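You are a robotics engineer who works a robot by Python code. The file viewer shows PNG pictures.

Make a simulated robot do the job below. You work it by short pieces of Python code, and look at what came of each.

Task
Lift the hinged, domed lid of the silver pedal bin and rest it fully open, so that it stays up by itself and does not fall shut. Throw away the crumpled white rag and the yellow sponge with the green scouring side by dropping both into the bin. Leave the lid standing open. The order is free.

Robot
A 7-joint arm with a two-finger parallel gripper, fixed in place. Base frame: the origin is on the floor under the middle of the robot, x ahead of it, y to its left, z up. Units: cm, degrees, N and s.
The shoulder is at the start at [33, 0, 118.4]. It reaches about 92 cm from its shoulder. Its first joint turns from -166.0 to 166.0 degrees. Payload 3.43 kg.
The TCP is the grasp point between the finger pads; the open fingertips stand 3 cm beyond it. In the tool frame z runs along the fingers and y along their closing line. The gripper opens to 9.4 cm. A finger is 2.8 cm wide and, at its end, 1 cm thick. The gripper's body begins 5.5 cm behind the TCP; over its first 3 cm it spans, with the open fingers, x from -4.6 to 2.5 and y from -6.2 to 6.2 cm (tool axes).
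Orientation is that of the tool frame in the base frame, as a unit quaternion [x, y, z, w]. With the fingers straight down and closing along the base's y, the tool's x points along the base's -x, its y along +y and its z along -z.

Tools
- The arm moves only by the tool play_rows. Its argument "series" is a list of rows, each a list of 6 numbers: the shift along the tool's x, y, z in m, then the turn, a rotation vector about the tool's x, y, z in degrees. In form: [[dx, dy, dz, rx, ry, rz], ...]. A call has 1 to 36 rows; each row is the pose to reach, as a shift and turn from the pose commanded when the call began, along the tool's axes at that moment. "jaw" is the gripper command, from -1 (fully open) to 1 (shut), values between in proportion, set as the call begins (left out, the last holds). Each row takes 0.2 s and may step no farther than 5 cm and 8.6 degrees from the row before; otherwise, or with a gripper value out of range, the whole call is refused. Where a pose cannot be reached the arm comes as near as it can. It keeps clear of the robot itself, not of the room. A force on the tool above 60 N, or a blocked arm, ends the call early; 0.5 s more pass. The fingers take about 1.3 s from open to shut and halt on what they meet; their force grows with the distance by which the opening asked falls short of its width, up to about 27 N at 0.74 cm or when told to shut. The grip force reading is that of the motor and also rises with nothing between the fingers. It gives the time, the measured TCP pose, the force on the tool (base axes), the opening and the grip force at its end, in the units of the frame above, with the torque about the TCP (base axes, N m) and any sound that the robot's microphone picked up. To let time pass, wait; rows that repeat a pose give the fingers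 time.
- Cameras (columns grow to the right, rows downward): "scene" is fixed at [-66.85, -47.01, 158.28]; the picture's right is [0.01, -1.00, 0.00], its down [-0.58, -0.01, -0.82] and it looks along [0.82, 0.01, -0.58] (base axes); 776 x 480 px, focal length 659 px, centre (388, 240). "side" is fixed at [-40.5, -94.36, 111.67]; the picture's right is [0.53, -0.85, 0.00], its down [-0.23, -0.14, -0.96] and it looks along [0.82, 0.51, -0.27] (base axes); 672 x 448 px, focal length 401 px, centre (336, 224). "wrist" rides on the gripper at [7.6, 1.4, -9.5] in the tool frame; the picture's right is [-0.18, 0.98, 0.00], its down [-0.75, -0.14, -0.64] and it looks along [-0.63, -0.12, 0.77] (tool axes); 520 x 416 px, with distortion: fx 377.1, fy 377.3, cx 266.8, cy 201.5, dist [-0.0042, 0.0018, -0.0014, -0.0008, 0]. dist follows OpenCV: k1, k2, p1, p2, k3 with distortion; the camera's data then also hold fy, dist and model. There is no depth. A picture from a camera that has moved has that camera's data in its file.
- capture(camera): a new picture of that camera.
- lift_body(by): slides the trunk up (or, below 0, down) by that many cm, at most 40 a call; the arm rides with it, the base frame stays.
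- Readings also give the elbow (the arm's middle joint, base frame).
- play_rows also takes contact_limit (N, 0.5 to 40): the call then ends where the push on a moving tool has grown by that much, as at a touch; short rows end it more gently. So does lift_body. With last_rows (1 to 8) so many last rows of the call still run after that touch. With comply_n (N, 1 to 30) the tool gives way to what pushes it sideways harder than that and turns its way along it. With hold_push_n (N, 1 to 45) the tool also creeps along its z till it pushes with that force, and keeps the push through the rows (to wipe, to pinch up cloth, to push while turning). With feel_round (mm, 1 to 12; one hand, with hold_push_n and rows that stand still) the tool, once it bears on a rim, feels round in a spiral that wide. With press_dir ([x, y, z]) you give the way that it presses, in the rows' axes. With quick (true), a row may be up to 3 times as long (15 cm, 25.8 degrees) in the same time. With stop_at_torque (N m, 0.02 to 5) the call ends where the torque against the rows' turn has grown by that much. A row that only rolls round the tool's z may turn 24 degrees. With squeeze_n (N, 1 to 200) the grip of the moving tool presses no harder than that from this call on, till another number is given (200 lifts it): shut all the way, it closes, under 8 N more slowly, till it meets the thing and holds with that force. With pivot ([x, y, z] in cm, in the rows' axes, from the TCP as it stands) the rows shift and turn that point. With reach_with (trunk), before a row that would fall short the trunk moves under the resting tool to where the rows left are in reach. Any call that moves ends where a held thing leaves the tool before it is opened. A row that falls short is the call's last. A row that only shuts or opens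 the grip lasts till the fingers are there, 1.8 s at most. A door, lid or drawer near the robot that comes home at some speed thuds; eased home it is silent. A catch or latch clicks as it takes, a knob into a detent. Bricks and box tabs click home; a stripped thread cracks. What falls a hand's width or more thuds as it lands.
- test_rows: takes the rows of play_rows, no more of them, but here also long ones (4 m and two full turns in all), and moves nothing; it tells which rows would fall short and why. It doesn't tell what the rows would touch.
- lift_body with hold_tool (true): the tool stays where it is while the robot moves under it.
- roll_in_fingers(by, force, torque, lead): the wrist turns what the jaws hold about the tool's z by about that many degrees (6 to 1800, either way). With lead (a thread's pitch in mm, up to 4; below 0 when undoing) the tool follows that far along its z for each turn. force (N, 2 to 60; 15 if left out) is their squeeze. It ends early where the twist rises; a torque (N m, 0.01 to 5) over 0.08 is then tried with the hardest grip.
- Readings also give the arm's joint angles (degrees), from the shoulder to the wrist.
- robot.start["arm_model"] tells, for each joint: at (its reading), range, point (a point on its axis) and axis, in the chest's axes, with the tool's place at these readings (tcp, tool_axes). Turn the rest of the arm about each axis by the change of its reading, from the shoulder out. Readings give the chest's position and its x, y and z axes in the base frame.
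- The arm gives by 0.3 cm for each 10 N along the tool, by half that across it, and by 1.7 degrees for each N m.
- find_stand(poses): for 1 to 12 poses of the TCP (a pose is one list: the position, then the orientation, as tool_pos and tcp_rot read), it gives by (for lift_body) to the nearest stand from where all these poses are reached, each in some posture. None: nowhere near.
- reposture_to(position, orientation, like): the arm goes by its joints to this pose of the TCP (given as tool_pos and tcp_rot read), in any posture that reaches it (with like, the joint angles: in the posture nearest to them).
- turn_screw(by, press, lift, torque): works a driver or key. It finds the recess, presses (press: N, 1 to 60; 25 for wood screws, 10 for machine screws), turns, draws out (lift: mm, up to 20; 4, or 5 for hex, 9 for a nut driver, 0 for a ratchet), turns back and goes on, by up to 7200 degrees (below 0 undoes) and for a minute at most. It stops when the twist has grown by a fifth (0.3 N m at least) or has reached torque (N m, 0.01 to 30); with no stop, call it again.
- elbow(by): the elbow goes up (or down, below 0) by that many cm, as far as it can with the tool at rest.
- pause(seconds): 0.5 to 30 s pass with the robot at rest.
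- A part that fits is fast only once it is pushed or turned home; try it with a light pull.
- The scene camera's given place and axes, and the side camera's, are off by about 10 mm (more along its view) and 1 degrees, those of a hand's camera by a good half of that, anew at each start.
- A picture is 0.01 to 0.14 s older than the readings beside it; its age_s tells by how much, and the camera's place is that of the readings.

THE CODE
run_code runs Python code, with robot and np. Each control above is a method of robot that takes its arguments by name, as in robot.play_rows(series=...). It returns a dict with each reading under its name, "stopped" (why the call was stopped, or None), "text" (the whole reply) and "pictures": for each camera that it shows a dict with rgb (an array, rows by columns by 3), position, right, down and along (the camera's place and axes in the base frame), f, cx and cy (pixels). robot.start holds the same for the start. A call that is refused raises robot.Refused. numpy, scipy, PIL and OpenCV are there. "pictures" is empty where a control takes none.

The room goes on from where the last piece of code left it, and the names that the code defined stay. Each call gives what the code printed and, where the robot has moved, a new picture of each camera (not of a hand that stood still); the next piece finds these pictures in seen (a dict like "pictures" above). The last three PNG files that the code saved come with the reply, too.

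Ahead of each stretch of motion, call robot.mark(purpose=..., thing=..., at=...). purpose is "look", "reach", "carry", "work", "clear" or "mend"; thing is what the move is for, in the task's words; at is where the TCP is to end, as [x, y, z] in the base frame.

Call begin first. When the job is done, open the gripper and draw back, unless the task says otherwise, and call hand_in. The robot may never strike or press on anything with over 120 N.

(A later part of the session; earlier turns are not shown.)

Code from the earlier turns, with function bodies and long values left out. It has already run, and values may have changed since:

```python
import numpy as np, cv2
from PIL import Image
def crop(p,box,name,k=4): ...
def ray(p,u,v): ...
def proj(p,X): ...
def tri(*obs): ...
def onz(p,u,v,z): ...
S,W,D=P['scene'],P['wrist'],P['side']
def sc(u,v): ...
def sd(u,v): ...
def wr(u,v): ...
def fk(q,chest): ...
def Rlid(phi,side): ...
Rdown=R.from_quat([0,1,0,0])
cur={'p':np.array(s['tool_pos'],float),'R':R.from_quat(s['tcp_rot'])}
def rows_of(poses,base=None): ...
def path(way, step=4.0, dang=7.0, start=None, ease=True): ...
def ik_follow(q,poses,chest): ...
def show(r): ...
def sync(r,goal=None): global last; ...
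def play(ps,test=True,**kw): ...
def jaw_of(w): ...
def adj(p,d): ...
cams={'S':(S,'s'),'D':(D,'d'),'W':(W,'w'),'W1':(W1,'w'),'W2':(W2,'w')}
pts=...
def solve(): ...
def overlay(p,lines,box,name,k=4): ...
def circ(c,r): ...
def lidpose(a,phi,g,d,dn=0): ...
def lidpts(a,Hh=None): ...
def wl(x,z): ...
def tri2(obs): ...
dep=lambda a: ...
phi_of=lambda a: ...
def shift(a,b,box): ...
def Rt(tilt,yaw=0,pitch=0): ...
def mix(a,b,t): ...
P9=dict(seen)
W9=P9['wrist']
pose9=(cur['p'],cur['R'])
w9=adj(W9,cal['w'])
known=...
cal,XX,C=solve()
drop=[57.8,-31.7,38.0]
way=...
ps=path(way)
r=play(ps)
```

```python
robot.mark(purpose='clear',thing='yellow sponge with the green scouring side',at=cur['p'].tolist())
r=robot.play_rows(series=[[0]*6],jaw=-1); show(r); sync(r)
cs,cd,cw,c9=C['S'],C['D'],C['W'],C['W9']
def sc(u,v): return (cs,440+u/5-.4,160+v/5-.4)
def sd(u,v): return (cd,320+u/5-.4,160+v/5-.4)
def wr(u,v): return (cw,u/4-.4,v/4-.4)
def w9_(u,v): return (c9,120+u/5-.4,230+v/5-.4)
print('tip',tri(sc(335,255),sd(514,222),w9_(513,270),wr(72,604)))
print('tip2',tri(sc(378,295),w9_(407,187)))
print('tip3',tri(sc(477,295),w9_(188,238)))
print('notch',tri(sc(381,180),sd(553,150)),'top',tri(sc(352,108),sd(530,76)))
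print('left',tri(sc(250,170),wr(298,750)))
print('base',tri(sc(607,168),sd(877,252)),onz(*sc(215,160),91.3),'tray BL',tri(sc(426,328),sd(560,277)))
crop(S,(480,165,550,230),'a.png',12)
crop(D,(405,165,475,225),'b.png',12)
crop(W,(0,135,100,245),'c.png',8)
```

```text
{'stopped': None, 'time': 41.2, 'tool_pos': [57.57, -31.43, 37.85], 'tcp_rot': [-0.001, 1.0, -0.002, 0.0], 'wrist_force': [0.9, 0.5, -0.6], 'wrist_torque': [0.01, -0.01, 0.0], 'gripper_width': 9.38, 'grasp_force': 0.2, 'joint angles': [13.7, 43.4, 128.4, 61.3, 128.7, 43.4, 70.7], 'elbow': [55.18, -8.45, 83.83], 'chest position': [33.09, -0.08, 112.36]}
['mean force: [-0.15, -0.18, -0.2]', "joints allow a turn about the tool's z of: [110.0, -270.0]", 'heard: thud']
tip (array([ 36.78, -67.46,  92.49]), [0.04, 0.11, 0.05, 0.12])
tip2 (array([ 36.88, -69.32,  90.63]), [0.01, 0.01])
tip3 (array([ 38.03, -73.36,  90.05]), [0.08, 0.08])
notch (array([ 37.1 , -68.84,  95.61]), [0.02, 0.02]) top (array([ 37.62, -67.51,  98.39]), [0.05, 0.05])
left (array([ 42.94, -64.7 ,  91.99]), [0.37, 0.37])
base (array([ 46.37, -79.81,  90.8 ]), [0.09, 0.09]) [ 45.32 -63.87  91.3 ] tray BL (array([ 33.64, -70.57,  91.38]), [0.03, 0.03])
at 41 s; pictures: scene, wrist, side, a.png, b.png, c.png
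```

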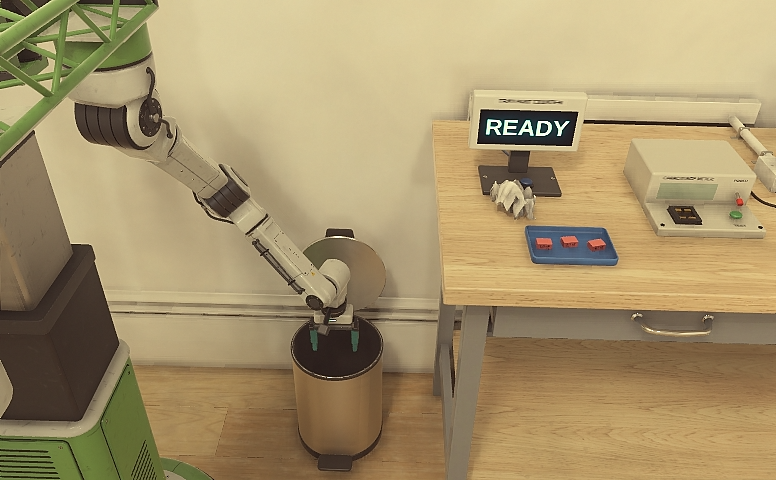

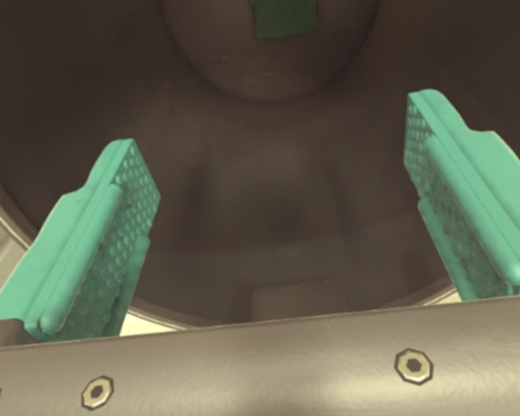

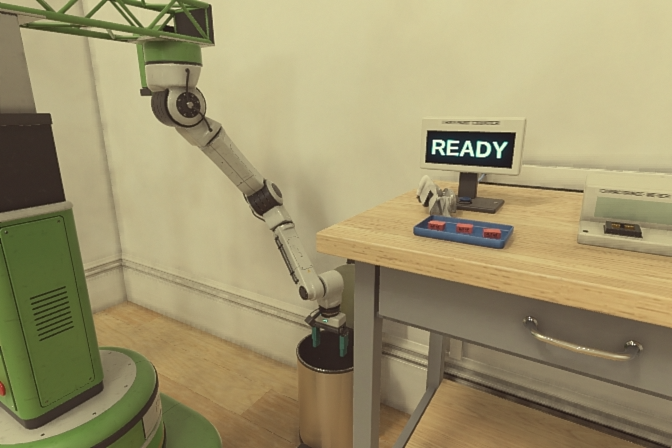

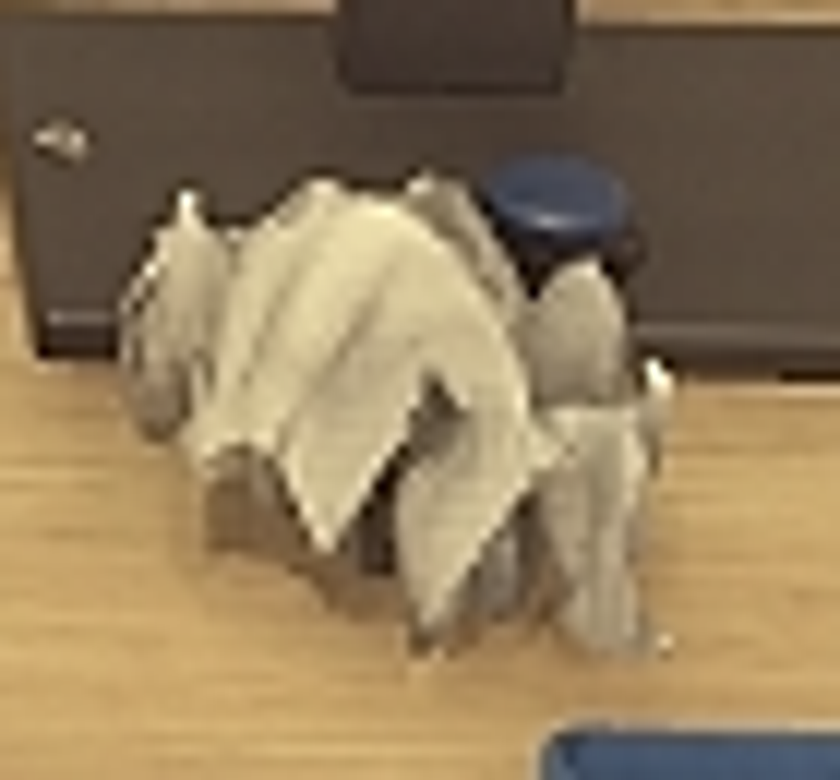

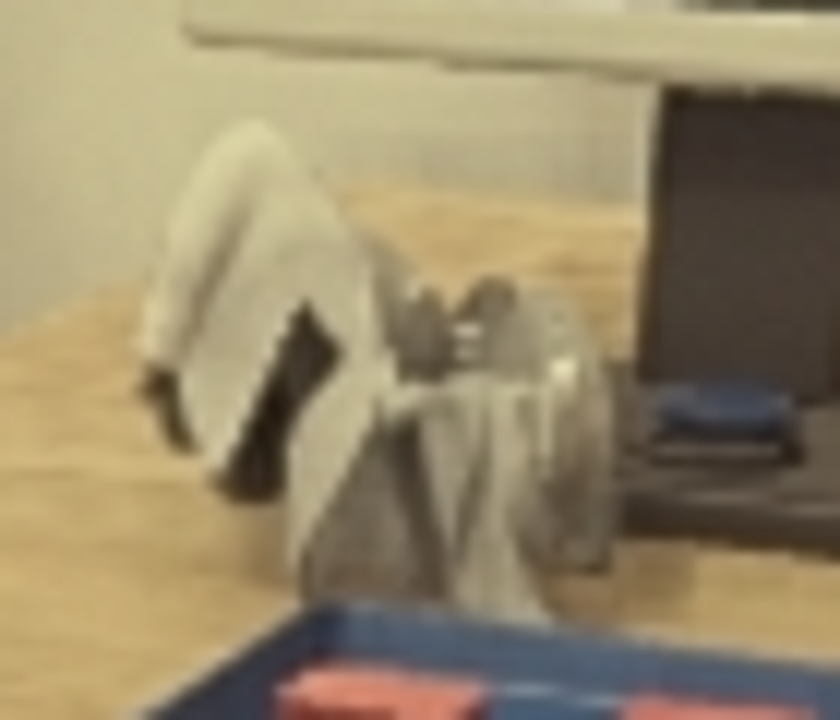

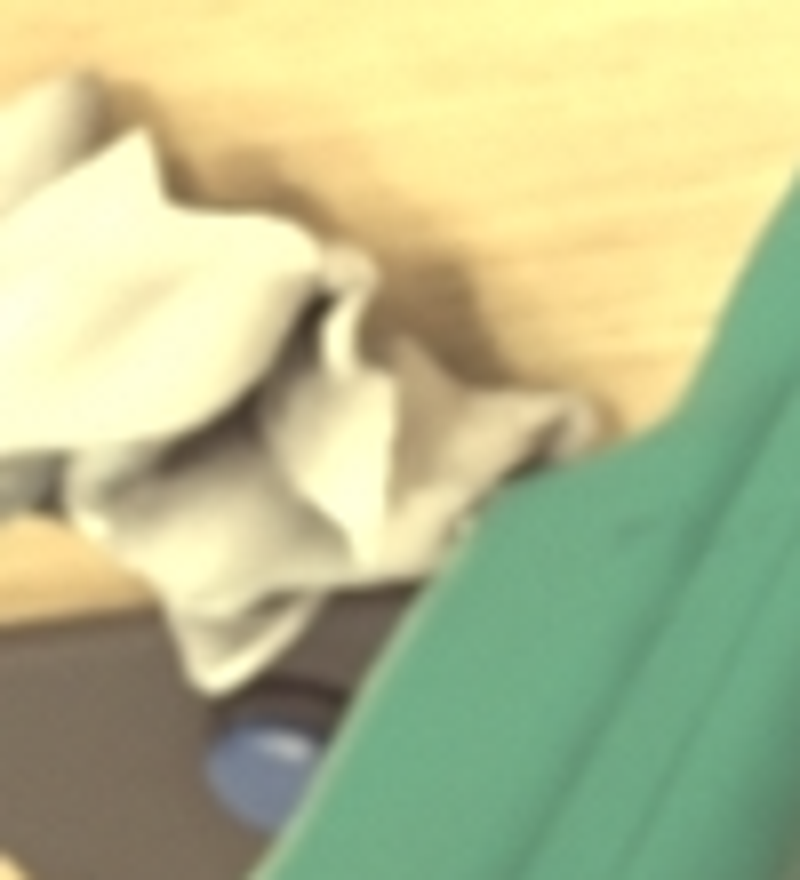

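```python
from matplotlib.path import Path as MP
```

```text
Traceback (most recent call last):
  File "code27", line 2, in <module>
    from matplotlib.path import Path as MP
ModuleNotFoundError: No module named 'matplotlib'
at 41 s; pictures: none, as the robot has not moved
```

```python
def poly(pl,o,k): return np.array(pl,float)/k+np.array(o)-.5
silS=poly([(118,320),(150,240),(187,190),(215,228),(250,228),(320,178),(370,195),(425,172),(475,205),(528,305),(580,255),(612,285),(630,370),(660,358),(672,390),(655,480),(640,600),(672,640),(640,660),(570,645),(535,560),(510,620),(465,610),(430,660),(405,640),(395,575),(320,555),(280,535),(205,548),(200,480),(185,435),(145,440)],(480,165),12)
silD=poly([(140,370),(160,260),(210,150),(255,118),(290,145),(350,225),(400,255),(440,295),(490,275),(560,290),(610,370),(612,570),(540,575),(555,630),(430,640),(295,610),(280,500),(225,500),(165,440)],(405,165),12)
silW=poly([(-600,100),(0,108),(85,68),(100,130),(142,126),(170,203),(280,212),(350,245),(378,275),(365,345),(405,335),(460,385),(585,392),(600,430),(560,560),(420,578),(325,595),(280,660),(215,697),(185,670),(140,575),(65,510),(0,520),(-600,700)],(0,135),8)
sil9=poly([(172,510),(195,330),(200,270),(183,238),(240,218),(280,245),(292,350),(315,255),(365,238),(407,185),(445,265),(513,268),(565,330),(600,328),(660,350),(690,392),(740,398),(755,455),(800,1400),(100,1400)],(120,230),5)
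G=np.stack(np.meshgrid(np.arange(33,48,.2),np.arange(-77,-61,.2),np.arange(90.1,100,.2),indexing='ij'),-1); Gf=G.reshape(-1,3)
ok=np.ones(len(Gf),bool)
for cam,sl in ((cs,silS),(cd,silD),(cw,silW),(c9,sil9)):
    m=np.zeros((3200,4000),np.uint8); cv2.fillPoly(m,[((sl+100)*4).astype(np.int32)],1)
    uv=np.clip(((proj(cam,Gf)+100)*4).astype(int),0,3199); ok&=m[uv[:,1],uv[:,0]]>0
V=Gf[ok]; print(V.min(0),V.max(0),V.mean(0))
for a in range(-90,91,15):
    d=np.array([-np.sin(np.radians(a)),np.cos(np.radians(a))]); t=np.array([d[1],-d[0]]); c=V[:,:2].mean(0)
    sel=np.abs((V[:,:2]-c)@t)<1.6; pr=(V[sel,:2]-c)@d; al=(V[:,:2]-c)@d
    print(a,round(pr.min(),1),round(pr.max(),1),'w',round(np.ptp(pr),1),'all',round(np.ptp(al),1))
hm=np.where(ok.reshape(G.shape[:3]),G[...,2]-88,0).max(2)
Image.fromarray(cv2.applyColorMap((hm[::-1,::-1]*22).astype(np.uint8),cv2.COLORMAP_VIRIDIS)[...,::-1].copy()).resize((800,750),Image.NEAREST).save('a.png')
```

```text
[ 33.  -73.2  90.1] [ 46.4 -64.8  99.1] [ 39.85894402 -69.06750085  93.53800159]
-90 -6.9 6.5 w 13.4 all 13.4
-75 -6.8 6.6 w 13.5 all 13.5
-60 -5.7 6.1 w 11.8 all 12.6
-45 -4.9 5.8 w 10.7 all 11.2
-30 -4.7 5.3 w 10.0 all 10.2
-15 -4.6 4.6 w 9.2 all 9.4
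0 -4.1 4.3 w 8.4 all 8.4
15 -4.3 3.9 w 8.2 all 8.3
30 -4.8 4.1 w 8.9 all 10.0
45 -5.7 4.9 w 10.6 all 12.0
60 -6.9 6.1 w 13.0 all 13.4
75 -7.0 6.9 w 13.9 all 13.9
90 -6.5 6.9 w 13.4 all 13.4
at 41 s; pictures: a.png
```

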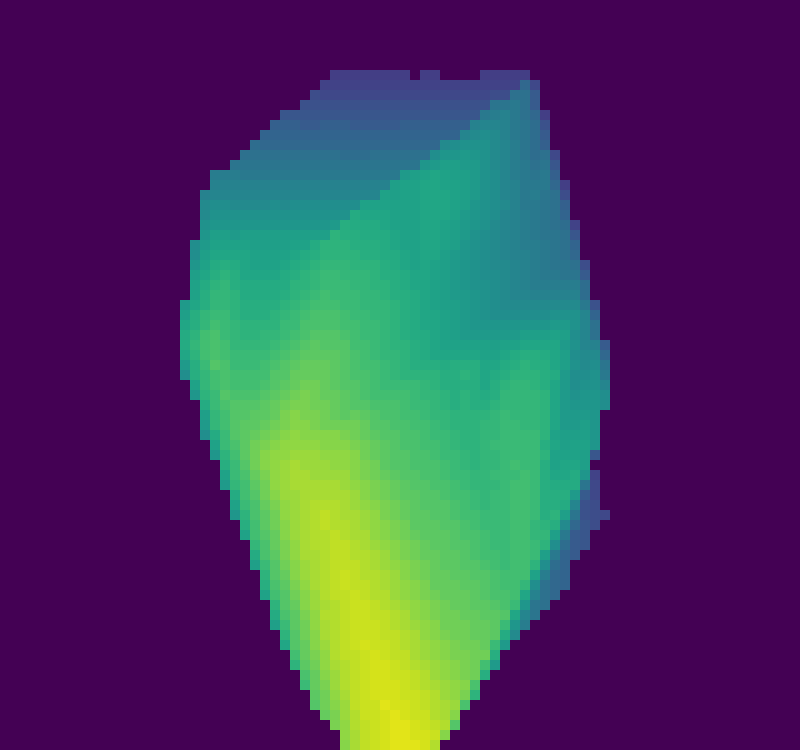

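```python
s2=lambda u,v:(cs,480+u/12-.5,165+v/12-.5); d2=lambda u,v:(cd,405+u/12-.5,165+v/12-.5); w2=lambda u,v:(cw,u/8-.5,135+v/8-.5)
print(tri(s2(425,178),w2(215,690)),tri(s2(425,178),d2(365,238)),tri(s2(425,178),w2(80,500)))
print(tri(s2(580,258),d2(545,290)),tri(s2(580,258),d2(490,278)),tri(s2(655,370),d2(565,368)))
print(tri(s2(187,195),w2(375,560)),tri(s2(320,180),w2(215,690)),tri(s2(195,450),w2(365,265),w9_(690,385)))
print(onz(*d2(610,570),90.1))
for yaw in (-90,90):
  for tilt in (12,):
    Rg=Rt(tilt,yaw); zt=Rg.apply([0,0,1]); gp=np.array([40.2,-68.4,94.6])
    way=[([54.5,-32.5,58],mix(Rdown,Rg,.05)),([48,-37,82],mix(Rdown,Rg,.4)),([43,-47,101],mix(Rdown,Rg,.75)),([41,-57,106],mix(Rdown,Rg,.95)),(gp-11*zt,Rg)]
    ps=path(way)+[(gp,Rg)]
    print(yaw,tilt,len(ps),robot.test_rows(series=rows_of(ps))['text'])
    o=ik_follow(last['joint angles'],ps,np.array(last['chest position']))
    for (q,e,pt),(p,_) in list(zip(o,ps))[::-4][::-1]: print('  ',p.round(),q.round(),round(e,2),pt[3].round(),pt[5].round())
```

```text
(array([ 44.19, -69.72,  95.  ]), [0.06, 0.06]) (array([ 40.95, -68.81,  96.41]), [0.43, 0.43]) (array([ 40.06, -68.55,  96.76]), [0.61, 0.61])
(array([ 40.97, -71.67,  95.44]), [0.02, 0.02]) (array([ 39.66, -71.25,  95.99]), [0.21, 0.21]) (array([ 39.02, -72.66,  94.56]), [0.0, 0.0])
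(array([ 41.82, -65.45,  95.86]), [0.05, 0.05]) (array([ 42.88, -67.97,  96.13]), [0.51, 0.51]) (array([ 39.12, -65.46,  92.92]), [0.19, 0.15, 0.22])
[ 43.5 -72.5  90.1]
-90 12 26 every row is in reach
   [ 57. -31.  42.] [  8.  48. 131.  74. 133.  49.  66.] 0.01 [58. -6. 86.] [ 57. -31.  62.]
   [ 55. -32.  57.] [  0.  61. 129. 107. 133.  67.  58.] 0.0 [65. -3. 93.] [ 55. -32.  77.]
   [ 51. -34.  72.] [  4.  75. 120. 128. 124.  77.  62.] 0.0 [ 68.  -6. 101.] [ 50. -34.  92.]
   [ 47. -38.  86.] [ 11.  88. 102. 137. 106.  82.  73.] 0.0 [ 69. -11. 111.] [ 46. -36. 106.]
   [ 44. -45.  99.] [ 21.  99.  84. 128.  88.  86.  94.] 0.0 [ 66. -17. 118.] [ 43. -42. 120.]
   [ 41. -58. 106.] [ 39. 102.  81.  99.  86.  89. 127.] 0.01 [ 59. -26. 121.] [ 41. -54. 126.]
   [ 40. -68.  95.] [ 53.  92.  91.  75.  95.  80. 141.] 0.0 [ 52. -32. 114.] [ 40. -64. 115.]
90 12 26 every row is in reach
   [ 57. -31.  42.] [  8.  47. 130.  73. 133.  49.  65.] 0.01 [58. -6. 85.] [ 57. -31.  62.]
   [ 55. -32.  57.] [ -1.  59. 127. 106. 133.  68.  52.] 0.0 [64. -2. 92.] [ 55. -32.  77.]
   [ 51. -34.  72.] [ -2.  64. 113. 127. 125.  86.  27.] 0.0 [66. -2. 95.] [ 52. -34.  92.]
   [ 47. -38.  86.] [  8.  69.  91. 136. 108.  99.  -3.] 0.0 [67. -9. 99.] [ 48. -36. 106.]
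   [ 44. -45.  99.] [ 23.  80.  72. 127.  94. 104. -31.] 0.0 [ 65. -18. 107.] [ 44. -42. 120.]
   [ 41. -58. 106.] [ 42.  90.  70.  99.  96. 102. -45.] 0.0 [ 58. -27. 114.] [ 41. -54. 126.]
   [ 40. -68.  95.] [ 54.  84.  79.  74. 106.  90. -37.] 0.0 [ 52. -32. 109.] [ 40. -64. 115.]
at 41 s; pictures: scene, wrist, side
```

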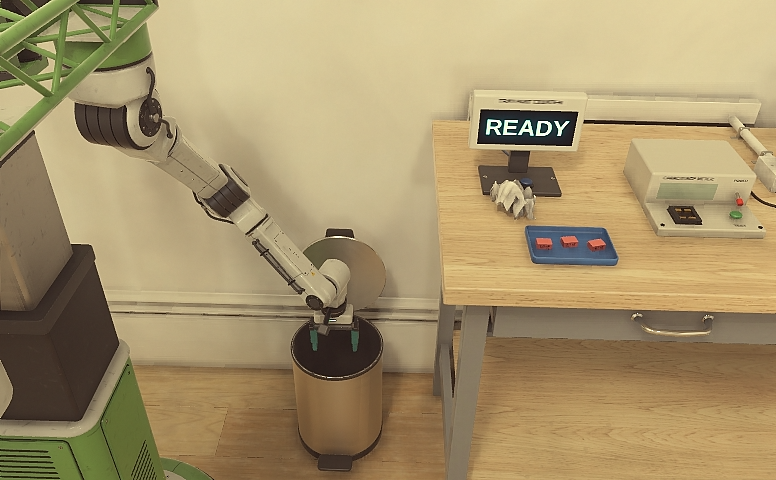

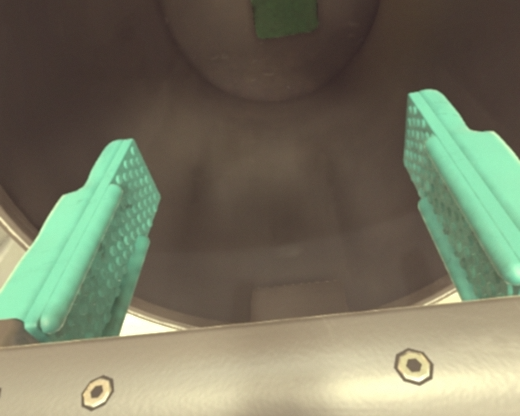

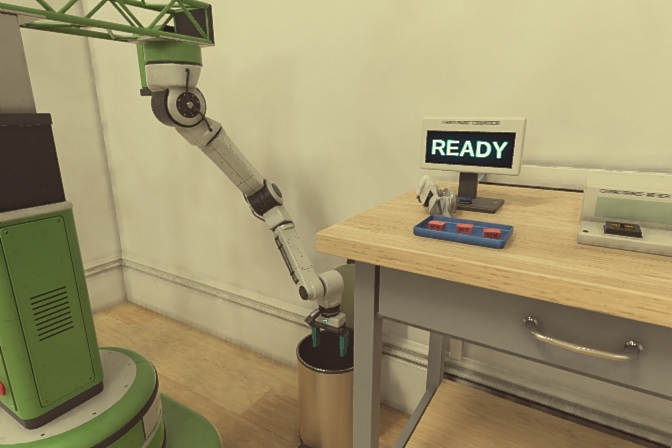

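```python
Rg=Rt(12,90); zt=Rg.apply([0,0,1]); gp=np.array([40.5,-68.4,94.6])
robot.mark(purpose='reach',thing='crumpled white rag',at=gp.tolist())
way=[([54.5,-32.5,58],mix(Rdown,Rg,.08)),([48,-37,82],mix(Rdown,Rg,.42)),([43,-47,100],mix(Rdown,Rg,.76)),([41,-57,105.3],mix(Rdown,Rg,.95)),(gp-10.5*zt,Rg)]
r=play(path(way))
```

```text
{'stopped': None, 'time': 46.8, 'tool_pos': [40.41, -66.61, 104.98], 'tcp_rot': [-0.703, 0.704, -0.074, -0.072], 'wrist_force': [-0.3, 0.2, 0.2], 'wrist_torque': [0.04, -0.01, 0.03], 'gripper_width': 9.38, 'grasp_force': 0.0, 'joint angles': [52.1, 95.4, 78.0, 76.5, 95.1, 93.7, -38.4], 'elbow': [52.55, -31.57, 116.94], 'chest position': [33.09, -0.09, 112.44]}
["joints allow a turn about the tool's z of: [210.0, -130.0]"]
err [-0.09 -0.39  0.11] [ 0.15 -0.17 -0.06]
at 47 s; pictures: scene, wrist, side
```

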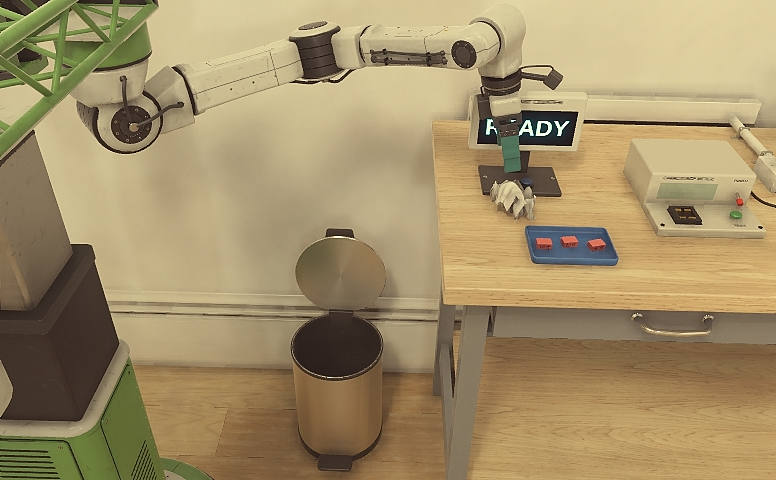

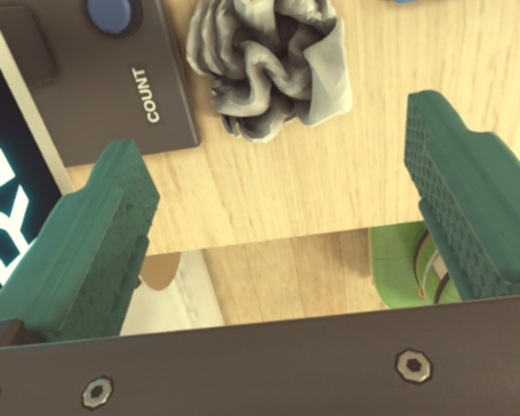

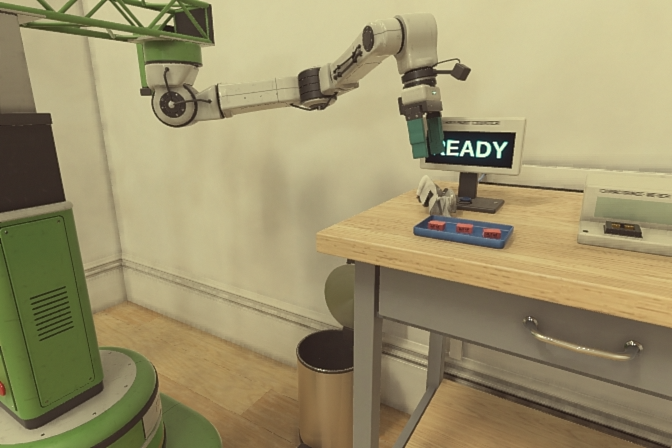

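```python
P11=dict(seen); c11=adj(P11['wrist'],cal['w'])
for z in (92,95,98): print(z,onz(c11,186,50,z),onz(c11,352,100,z),onz(c11,343,22,z),onz(c11,262,141,z))
print('base edge',onz(c11,200,145,90.2),onz(c11,169,5,90.2),'button',onz(c11,109,10,92.3),onz(c11,142,15,91.5))
def rect(p,Rr,sy,z,hw,y0,y1): return p+Rr.apply([[hw,sy*y0,z],[hw,sy*y1,z],[-hw,sy*y1,z],[-hw,sy*y0,z],[hw,sy*y0,z]])
gp=np.array([40.35,-68.5,94.7])
overlay(c11,[rect(gp,Rg,1,3,1.4,4.8,5.8),rect(gp,Rg,-1,3,1.4,4.8,5.8),rect(gp,Rg,1,-3,1.6,4.7,6.5),rect(gp,Rg,-1,0,1.6,4.7,6.5)],(60,0,440,200),'a.png',3)
```

```text
92 [ 45.   -70.25  92.  ] [ 35.88 -65.85  92.  ] [ 36.08 -70.18  92.  ] [ 41.68 -64.19  92.  ]
95 [ 44.24 -70.48  95.  ] [ 36.31 -66.66  95.  ] [ 36.48 -70.42  95.  ] [ 41.35 -65.21  95.  ]
98 [ 43.47 -70.71  98.  ] [ 36.74 -67.47  98.  ] [ 36.89 -70.66  98.  ] [ 41.02 -66.24  98.  ]
base edge [ 46.19 -63.97  90.2 ] [ 45.77 -72.66  90.2 ] button [ 48.51 -72.93  92.3 ] [ 47.08 -72.41  91.5 ]
at 47 s; pictures: a.png
```

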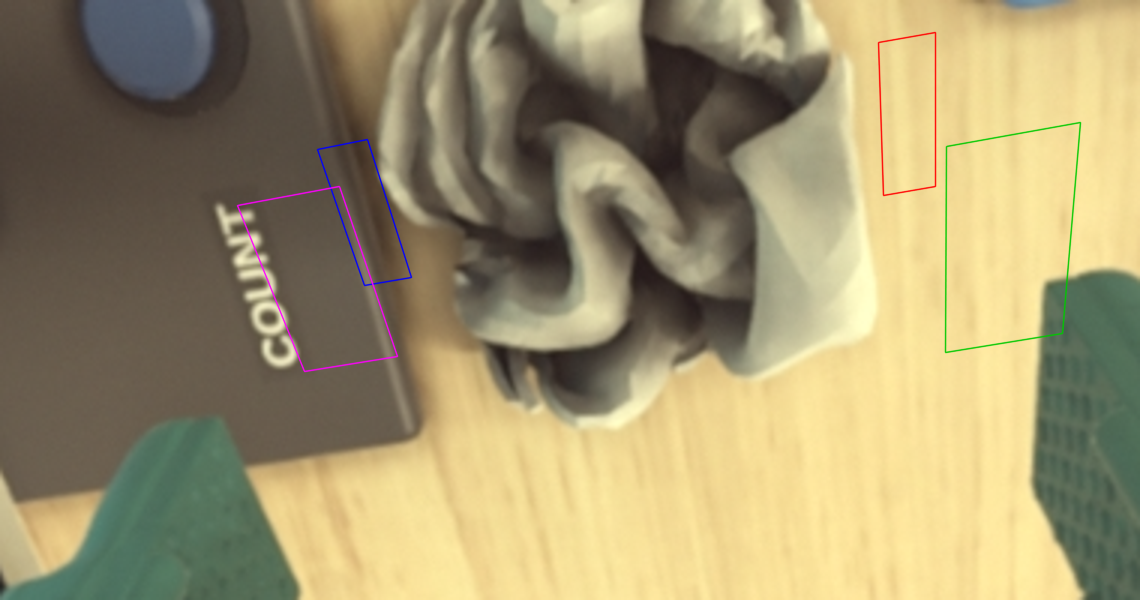

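```python
gp=np.array([40.4,-68.7,95.0])
robot.mark(purpose='reach',thing='crumpled white rag',at=gp.tolist())
r=play(path([(gp,Rg)],step=2.0))
if r and r['stopped'] is None and np.linalg.norm(r['wrist_force'])<4:
    r=robot.play_rows(series=[[0]*6],jaw=1,squeeze_n=12); show(r); sync(r)
```

```text
{'stopped': None, 'time': 48.9, 'tool_pos': [40.47, -68.68, 94.87], 'tcp_rot': [-0.703, 0.704, -0.075, -0.072], 'wrist_force': [0.7, -0.6, 0.0], 'wrist_torque': [-0.01, -0.05, -0.01], 'gripper_width': 9.38, 'grasp_force': 0.0, 'joint angles': [53.9, 88.0, 84.2, 73.2, 100.9, 85.5, -36.8], 'elbow': [51.85, -31.98, 111.57], 'chest position': [33.08, -0.09, 112.44]}
["joints allow a turn about the tool's z of: [210.0, -140.0]"]
err [ 0.07  0.02 -0.13] [ 0.07 -0.25 -0.06]
{'stopped': None, 'time': 50.4, 'tool_pos': [40.54, -68.64, 94.94], 'tcp_rot': [0.704, -0.703, 0.071, 0.074], 'wrist_force': [0.2, 0.2, -0.6], 'wrist_torque': [-0.04, 0.02, 0.02], 'gripper_width': 7.85, 'grasp_force': 7.5, 'joint angles': [53.9, 88.0, 84.1, 72.9, 100.6, 85.4, -36.5], 'elbow': [51.89, -32.2, 111.76], 'chest position': [33.09, -0.09, 112.44]}
['mean force: [-0.03, 0.25, 0.38]', "joints allow a turn about the tool's z of: [210.0, -140.0]"]
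at 50 s; pictures: scene, wrist, side
```

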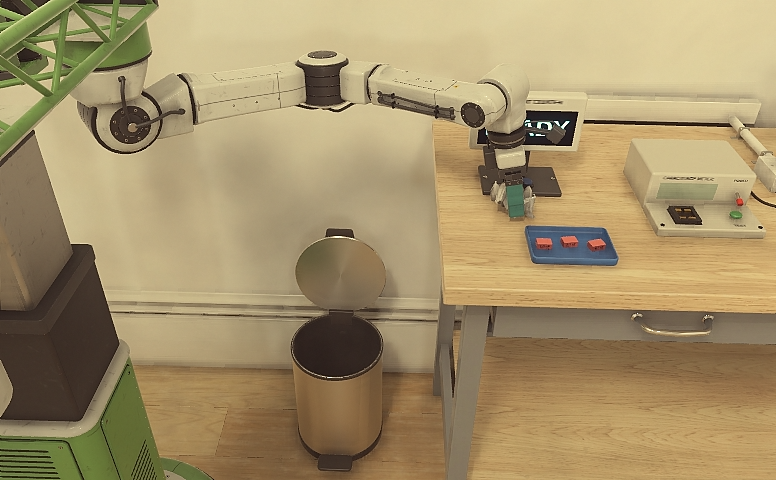

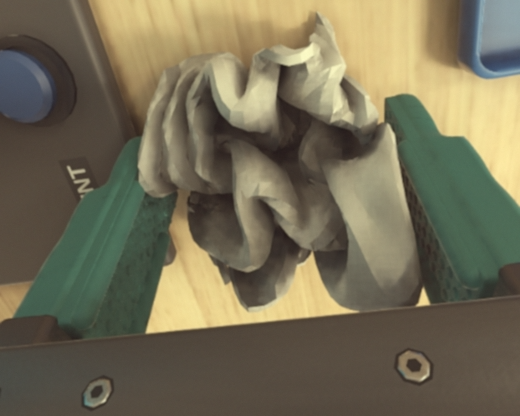

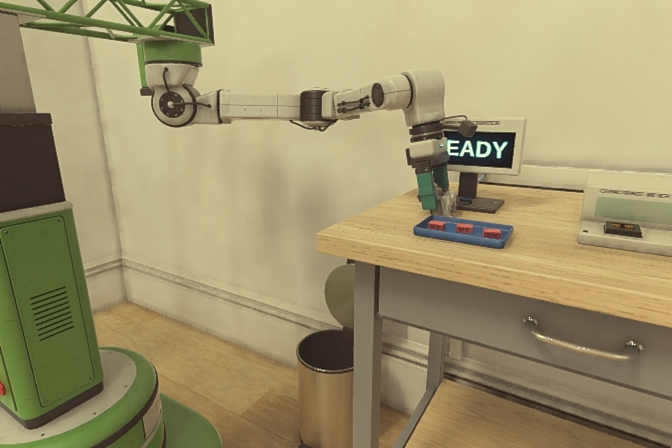

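```python
Rd=Rt(0,90); drop=[58.2,-31.5,38.3]
robot.mark(purpose='carry',thing='crumpled white rag',at=drop)
way=[([40.4,-67.3,99],Rg),([40.8,-57,101.5],mix(Rg,Rd,.1)),([43,-44,97.5],mix(Rg,Rd,.3)),([49,-35,79],mix(Rg,Rd,.6)),([55,-32,57],mix(Rg,Rd,.9)),(drop,Rd)]
ps=path(way,step=3.6); print(len(ps))
r=play(ps)
```

```text
28
{'stopped': None, 'time': 56.7, 'tool_pos': [58.27, -31.7, 38.11], 'tcp_rot': [0.708, -0.706, 0.002, 0.0], 'wrist_force': [-0.2, -0.4, 0.4], 'wrist_torque': [0.0, 0.01, 0.0], 'gripper_width': 5.01, 'grasp_force': 9.4, 'joint angles': [13.6, 43.3, 126.9, 60.5, 128.5, 44.2, -17.5], 'elbow': [55.39, -8.47, 83.71], 'chest position': [33.08, -0.06, 112.31]}
["joints allow a turn about the tool's z of: [200.0, -190.0]"]
err [ 0.07 -0.2  -0.19] [-0.16 -0.16  0.16]
at 57 s; pictures: scene, wrist, side
```

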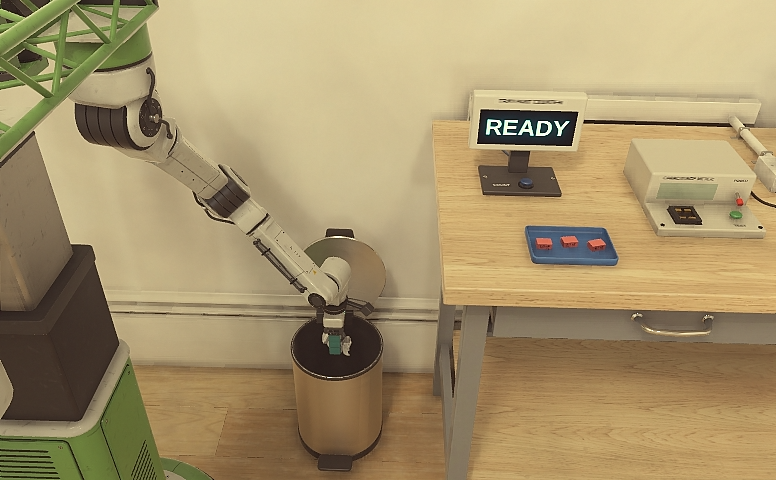

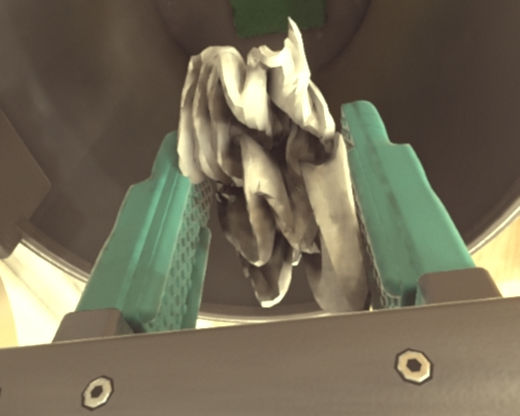

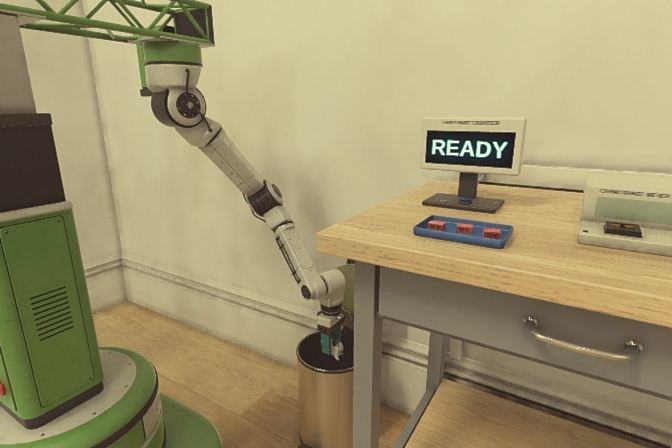

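```python
robot.mark(purpose='clear',thing='crumpled white rag',at=cur['p'].tolist())
r=robot.play_rows(series=[[0]*6],jaw=-1); show(r); sync(r)
```

```text
{'stopped': None, 'time': 57.8, 'tool_pos': [58.31, -31.69, 38.14], 'tcp_rot': [0.708, -0.707, 0.002, 0.0], 'wrist_force': [-0.1, 0.0, -0.5], 'wrist_torque': [0.01, -0.01, 0.0], 'gripper_width': 9.41, 'grasp_force': 0.0, 'joint angles': [13.4, 43.4, 126.9, 60.8, 128.5, 44.3, -17.5], 'elbow': [55.38, -8.59, 83.46], 'chest position': [33.08, -0.06, 112.31]}
['mean force: [0.31, 0.0, -0.31]', "joints allow a turn about the tool's z of: [200.0, -190.0]", 'heard: thud']
at 58 s; pictures: scene, wrist, side
```

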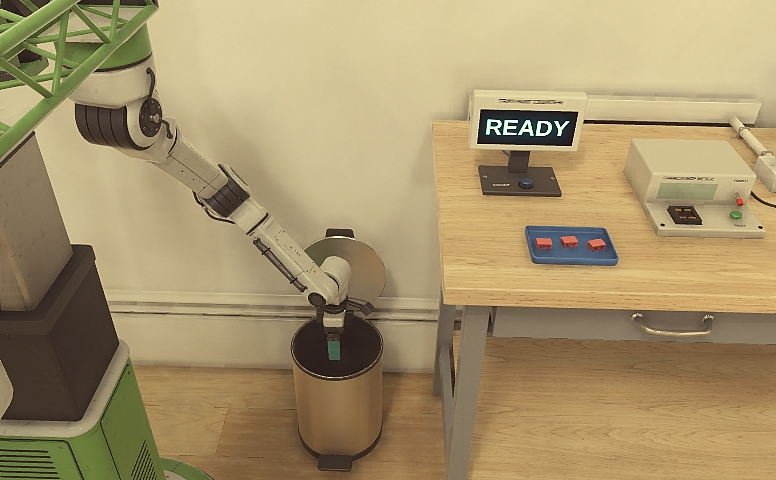

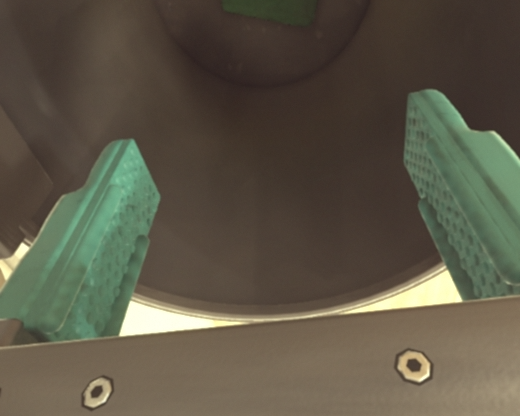

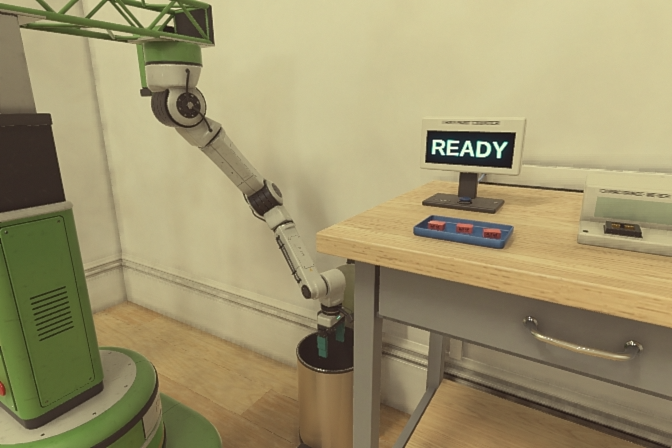

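```python
end=[52.5,-30,68]
robot.mark(purpose='clear',thing='silver pedal bin',at=end)
r=play(path([([56.5,-31.2,50],Rt(7,90)),(end,Rt(22,90))]))
pw=robot.capture(camera='wrist')['pictures']['wrist']; ps_=robot.capture(camera='scene')['pictures']['scene']
im=(255*(pw['rgb'][0:220,60:380]/255.)**.55).astype(np.uint8); Image.fromarray(im).resize((960,660),Image.BICUBIC).save('a.png')
print('lid',shift(P9['scene'],ps_,(352,238,392,300)),'pedal',shift(S,ps_,(305,440,375,478)),'tray',shift(S,ps_,(522,222,624,270)),'monitor',shift(S,ps_,(465,85,592,155)))
```

```text
{'stopped': None, 'time': 60.2, 'tool_pos': [52.31, -30.2, 67.95], 'tcp_rot': [0.695, -0.694, 0.135, 0.135], 'wrist_force': [-0.7, -0.3, 0.8], 'wrist_torque': [0.0, -0.02, 0.0], 'gripper_width': 9.41, 'grasp_force': 0.0, 'joint angles': [-21.9, 62.2, 132.8, 131.4, 152.7, 63.9, -38.5], 'elbow': [63.22, 9.27, 93.02], 'chest position': [33.04, -0.03, 112.35]}
["joints allow a turn about the tool's z of: [240.0, -180.0]"]
err [-0.19 -0.2  -0.05] [-0.    0.02  0.08]
lid [0.23 0.24] pedal [-0.57 -0.18] tray [0.06 0.03] monitor [0.   0.01]
at 60 s; pictures: scene, wrist, side, a.png
```

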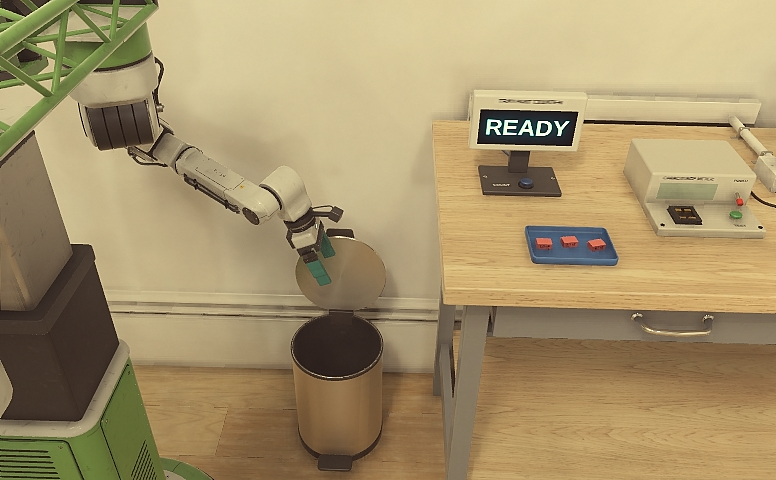

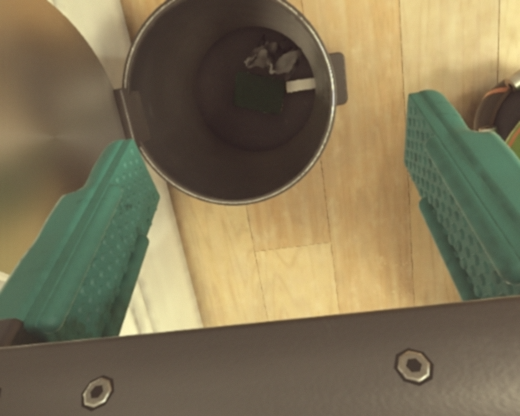

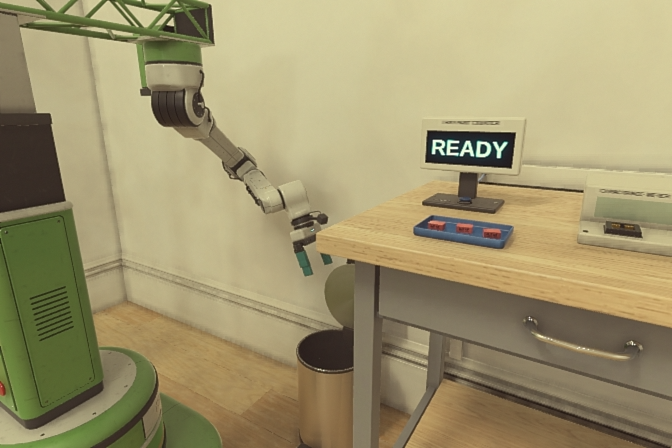

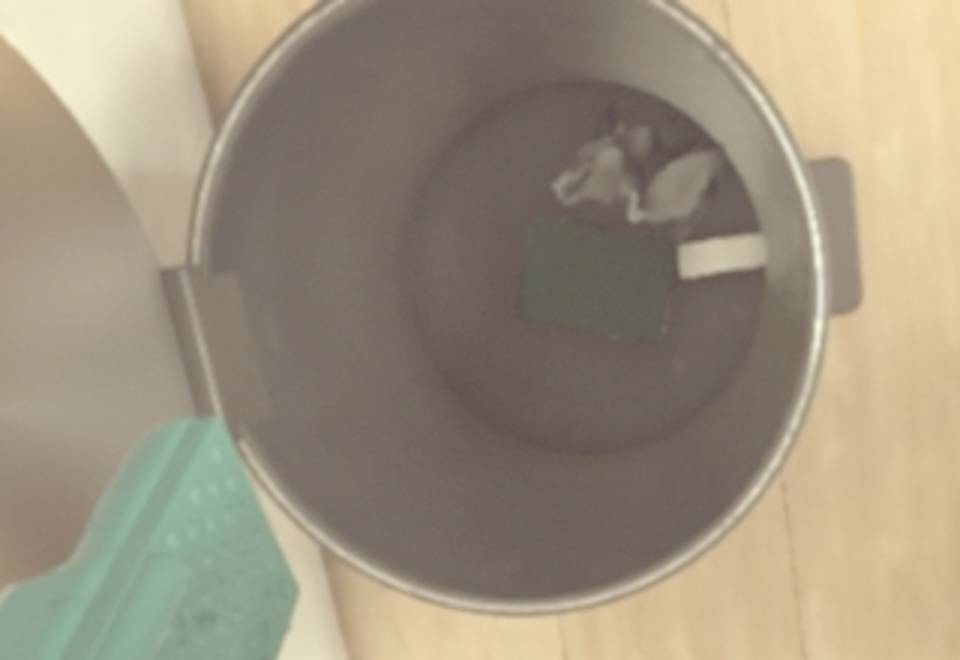

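Request:
hand_in()

```text
Handed in.
```

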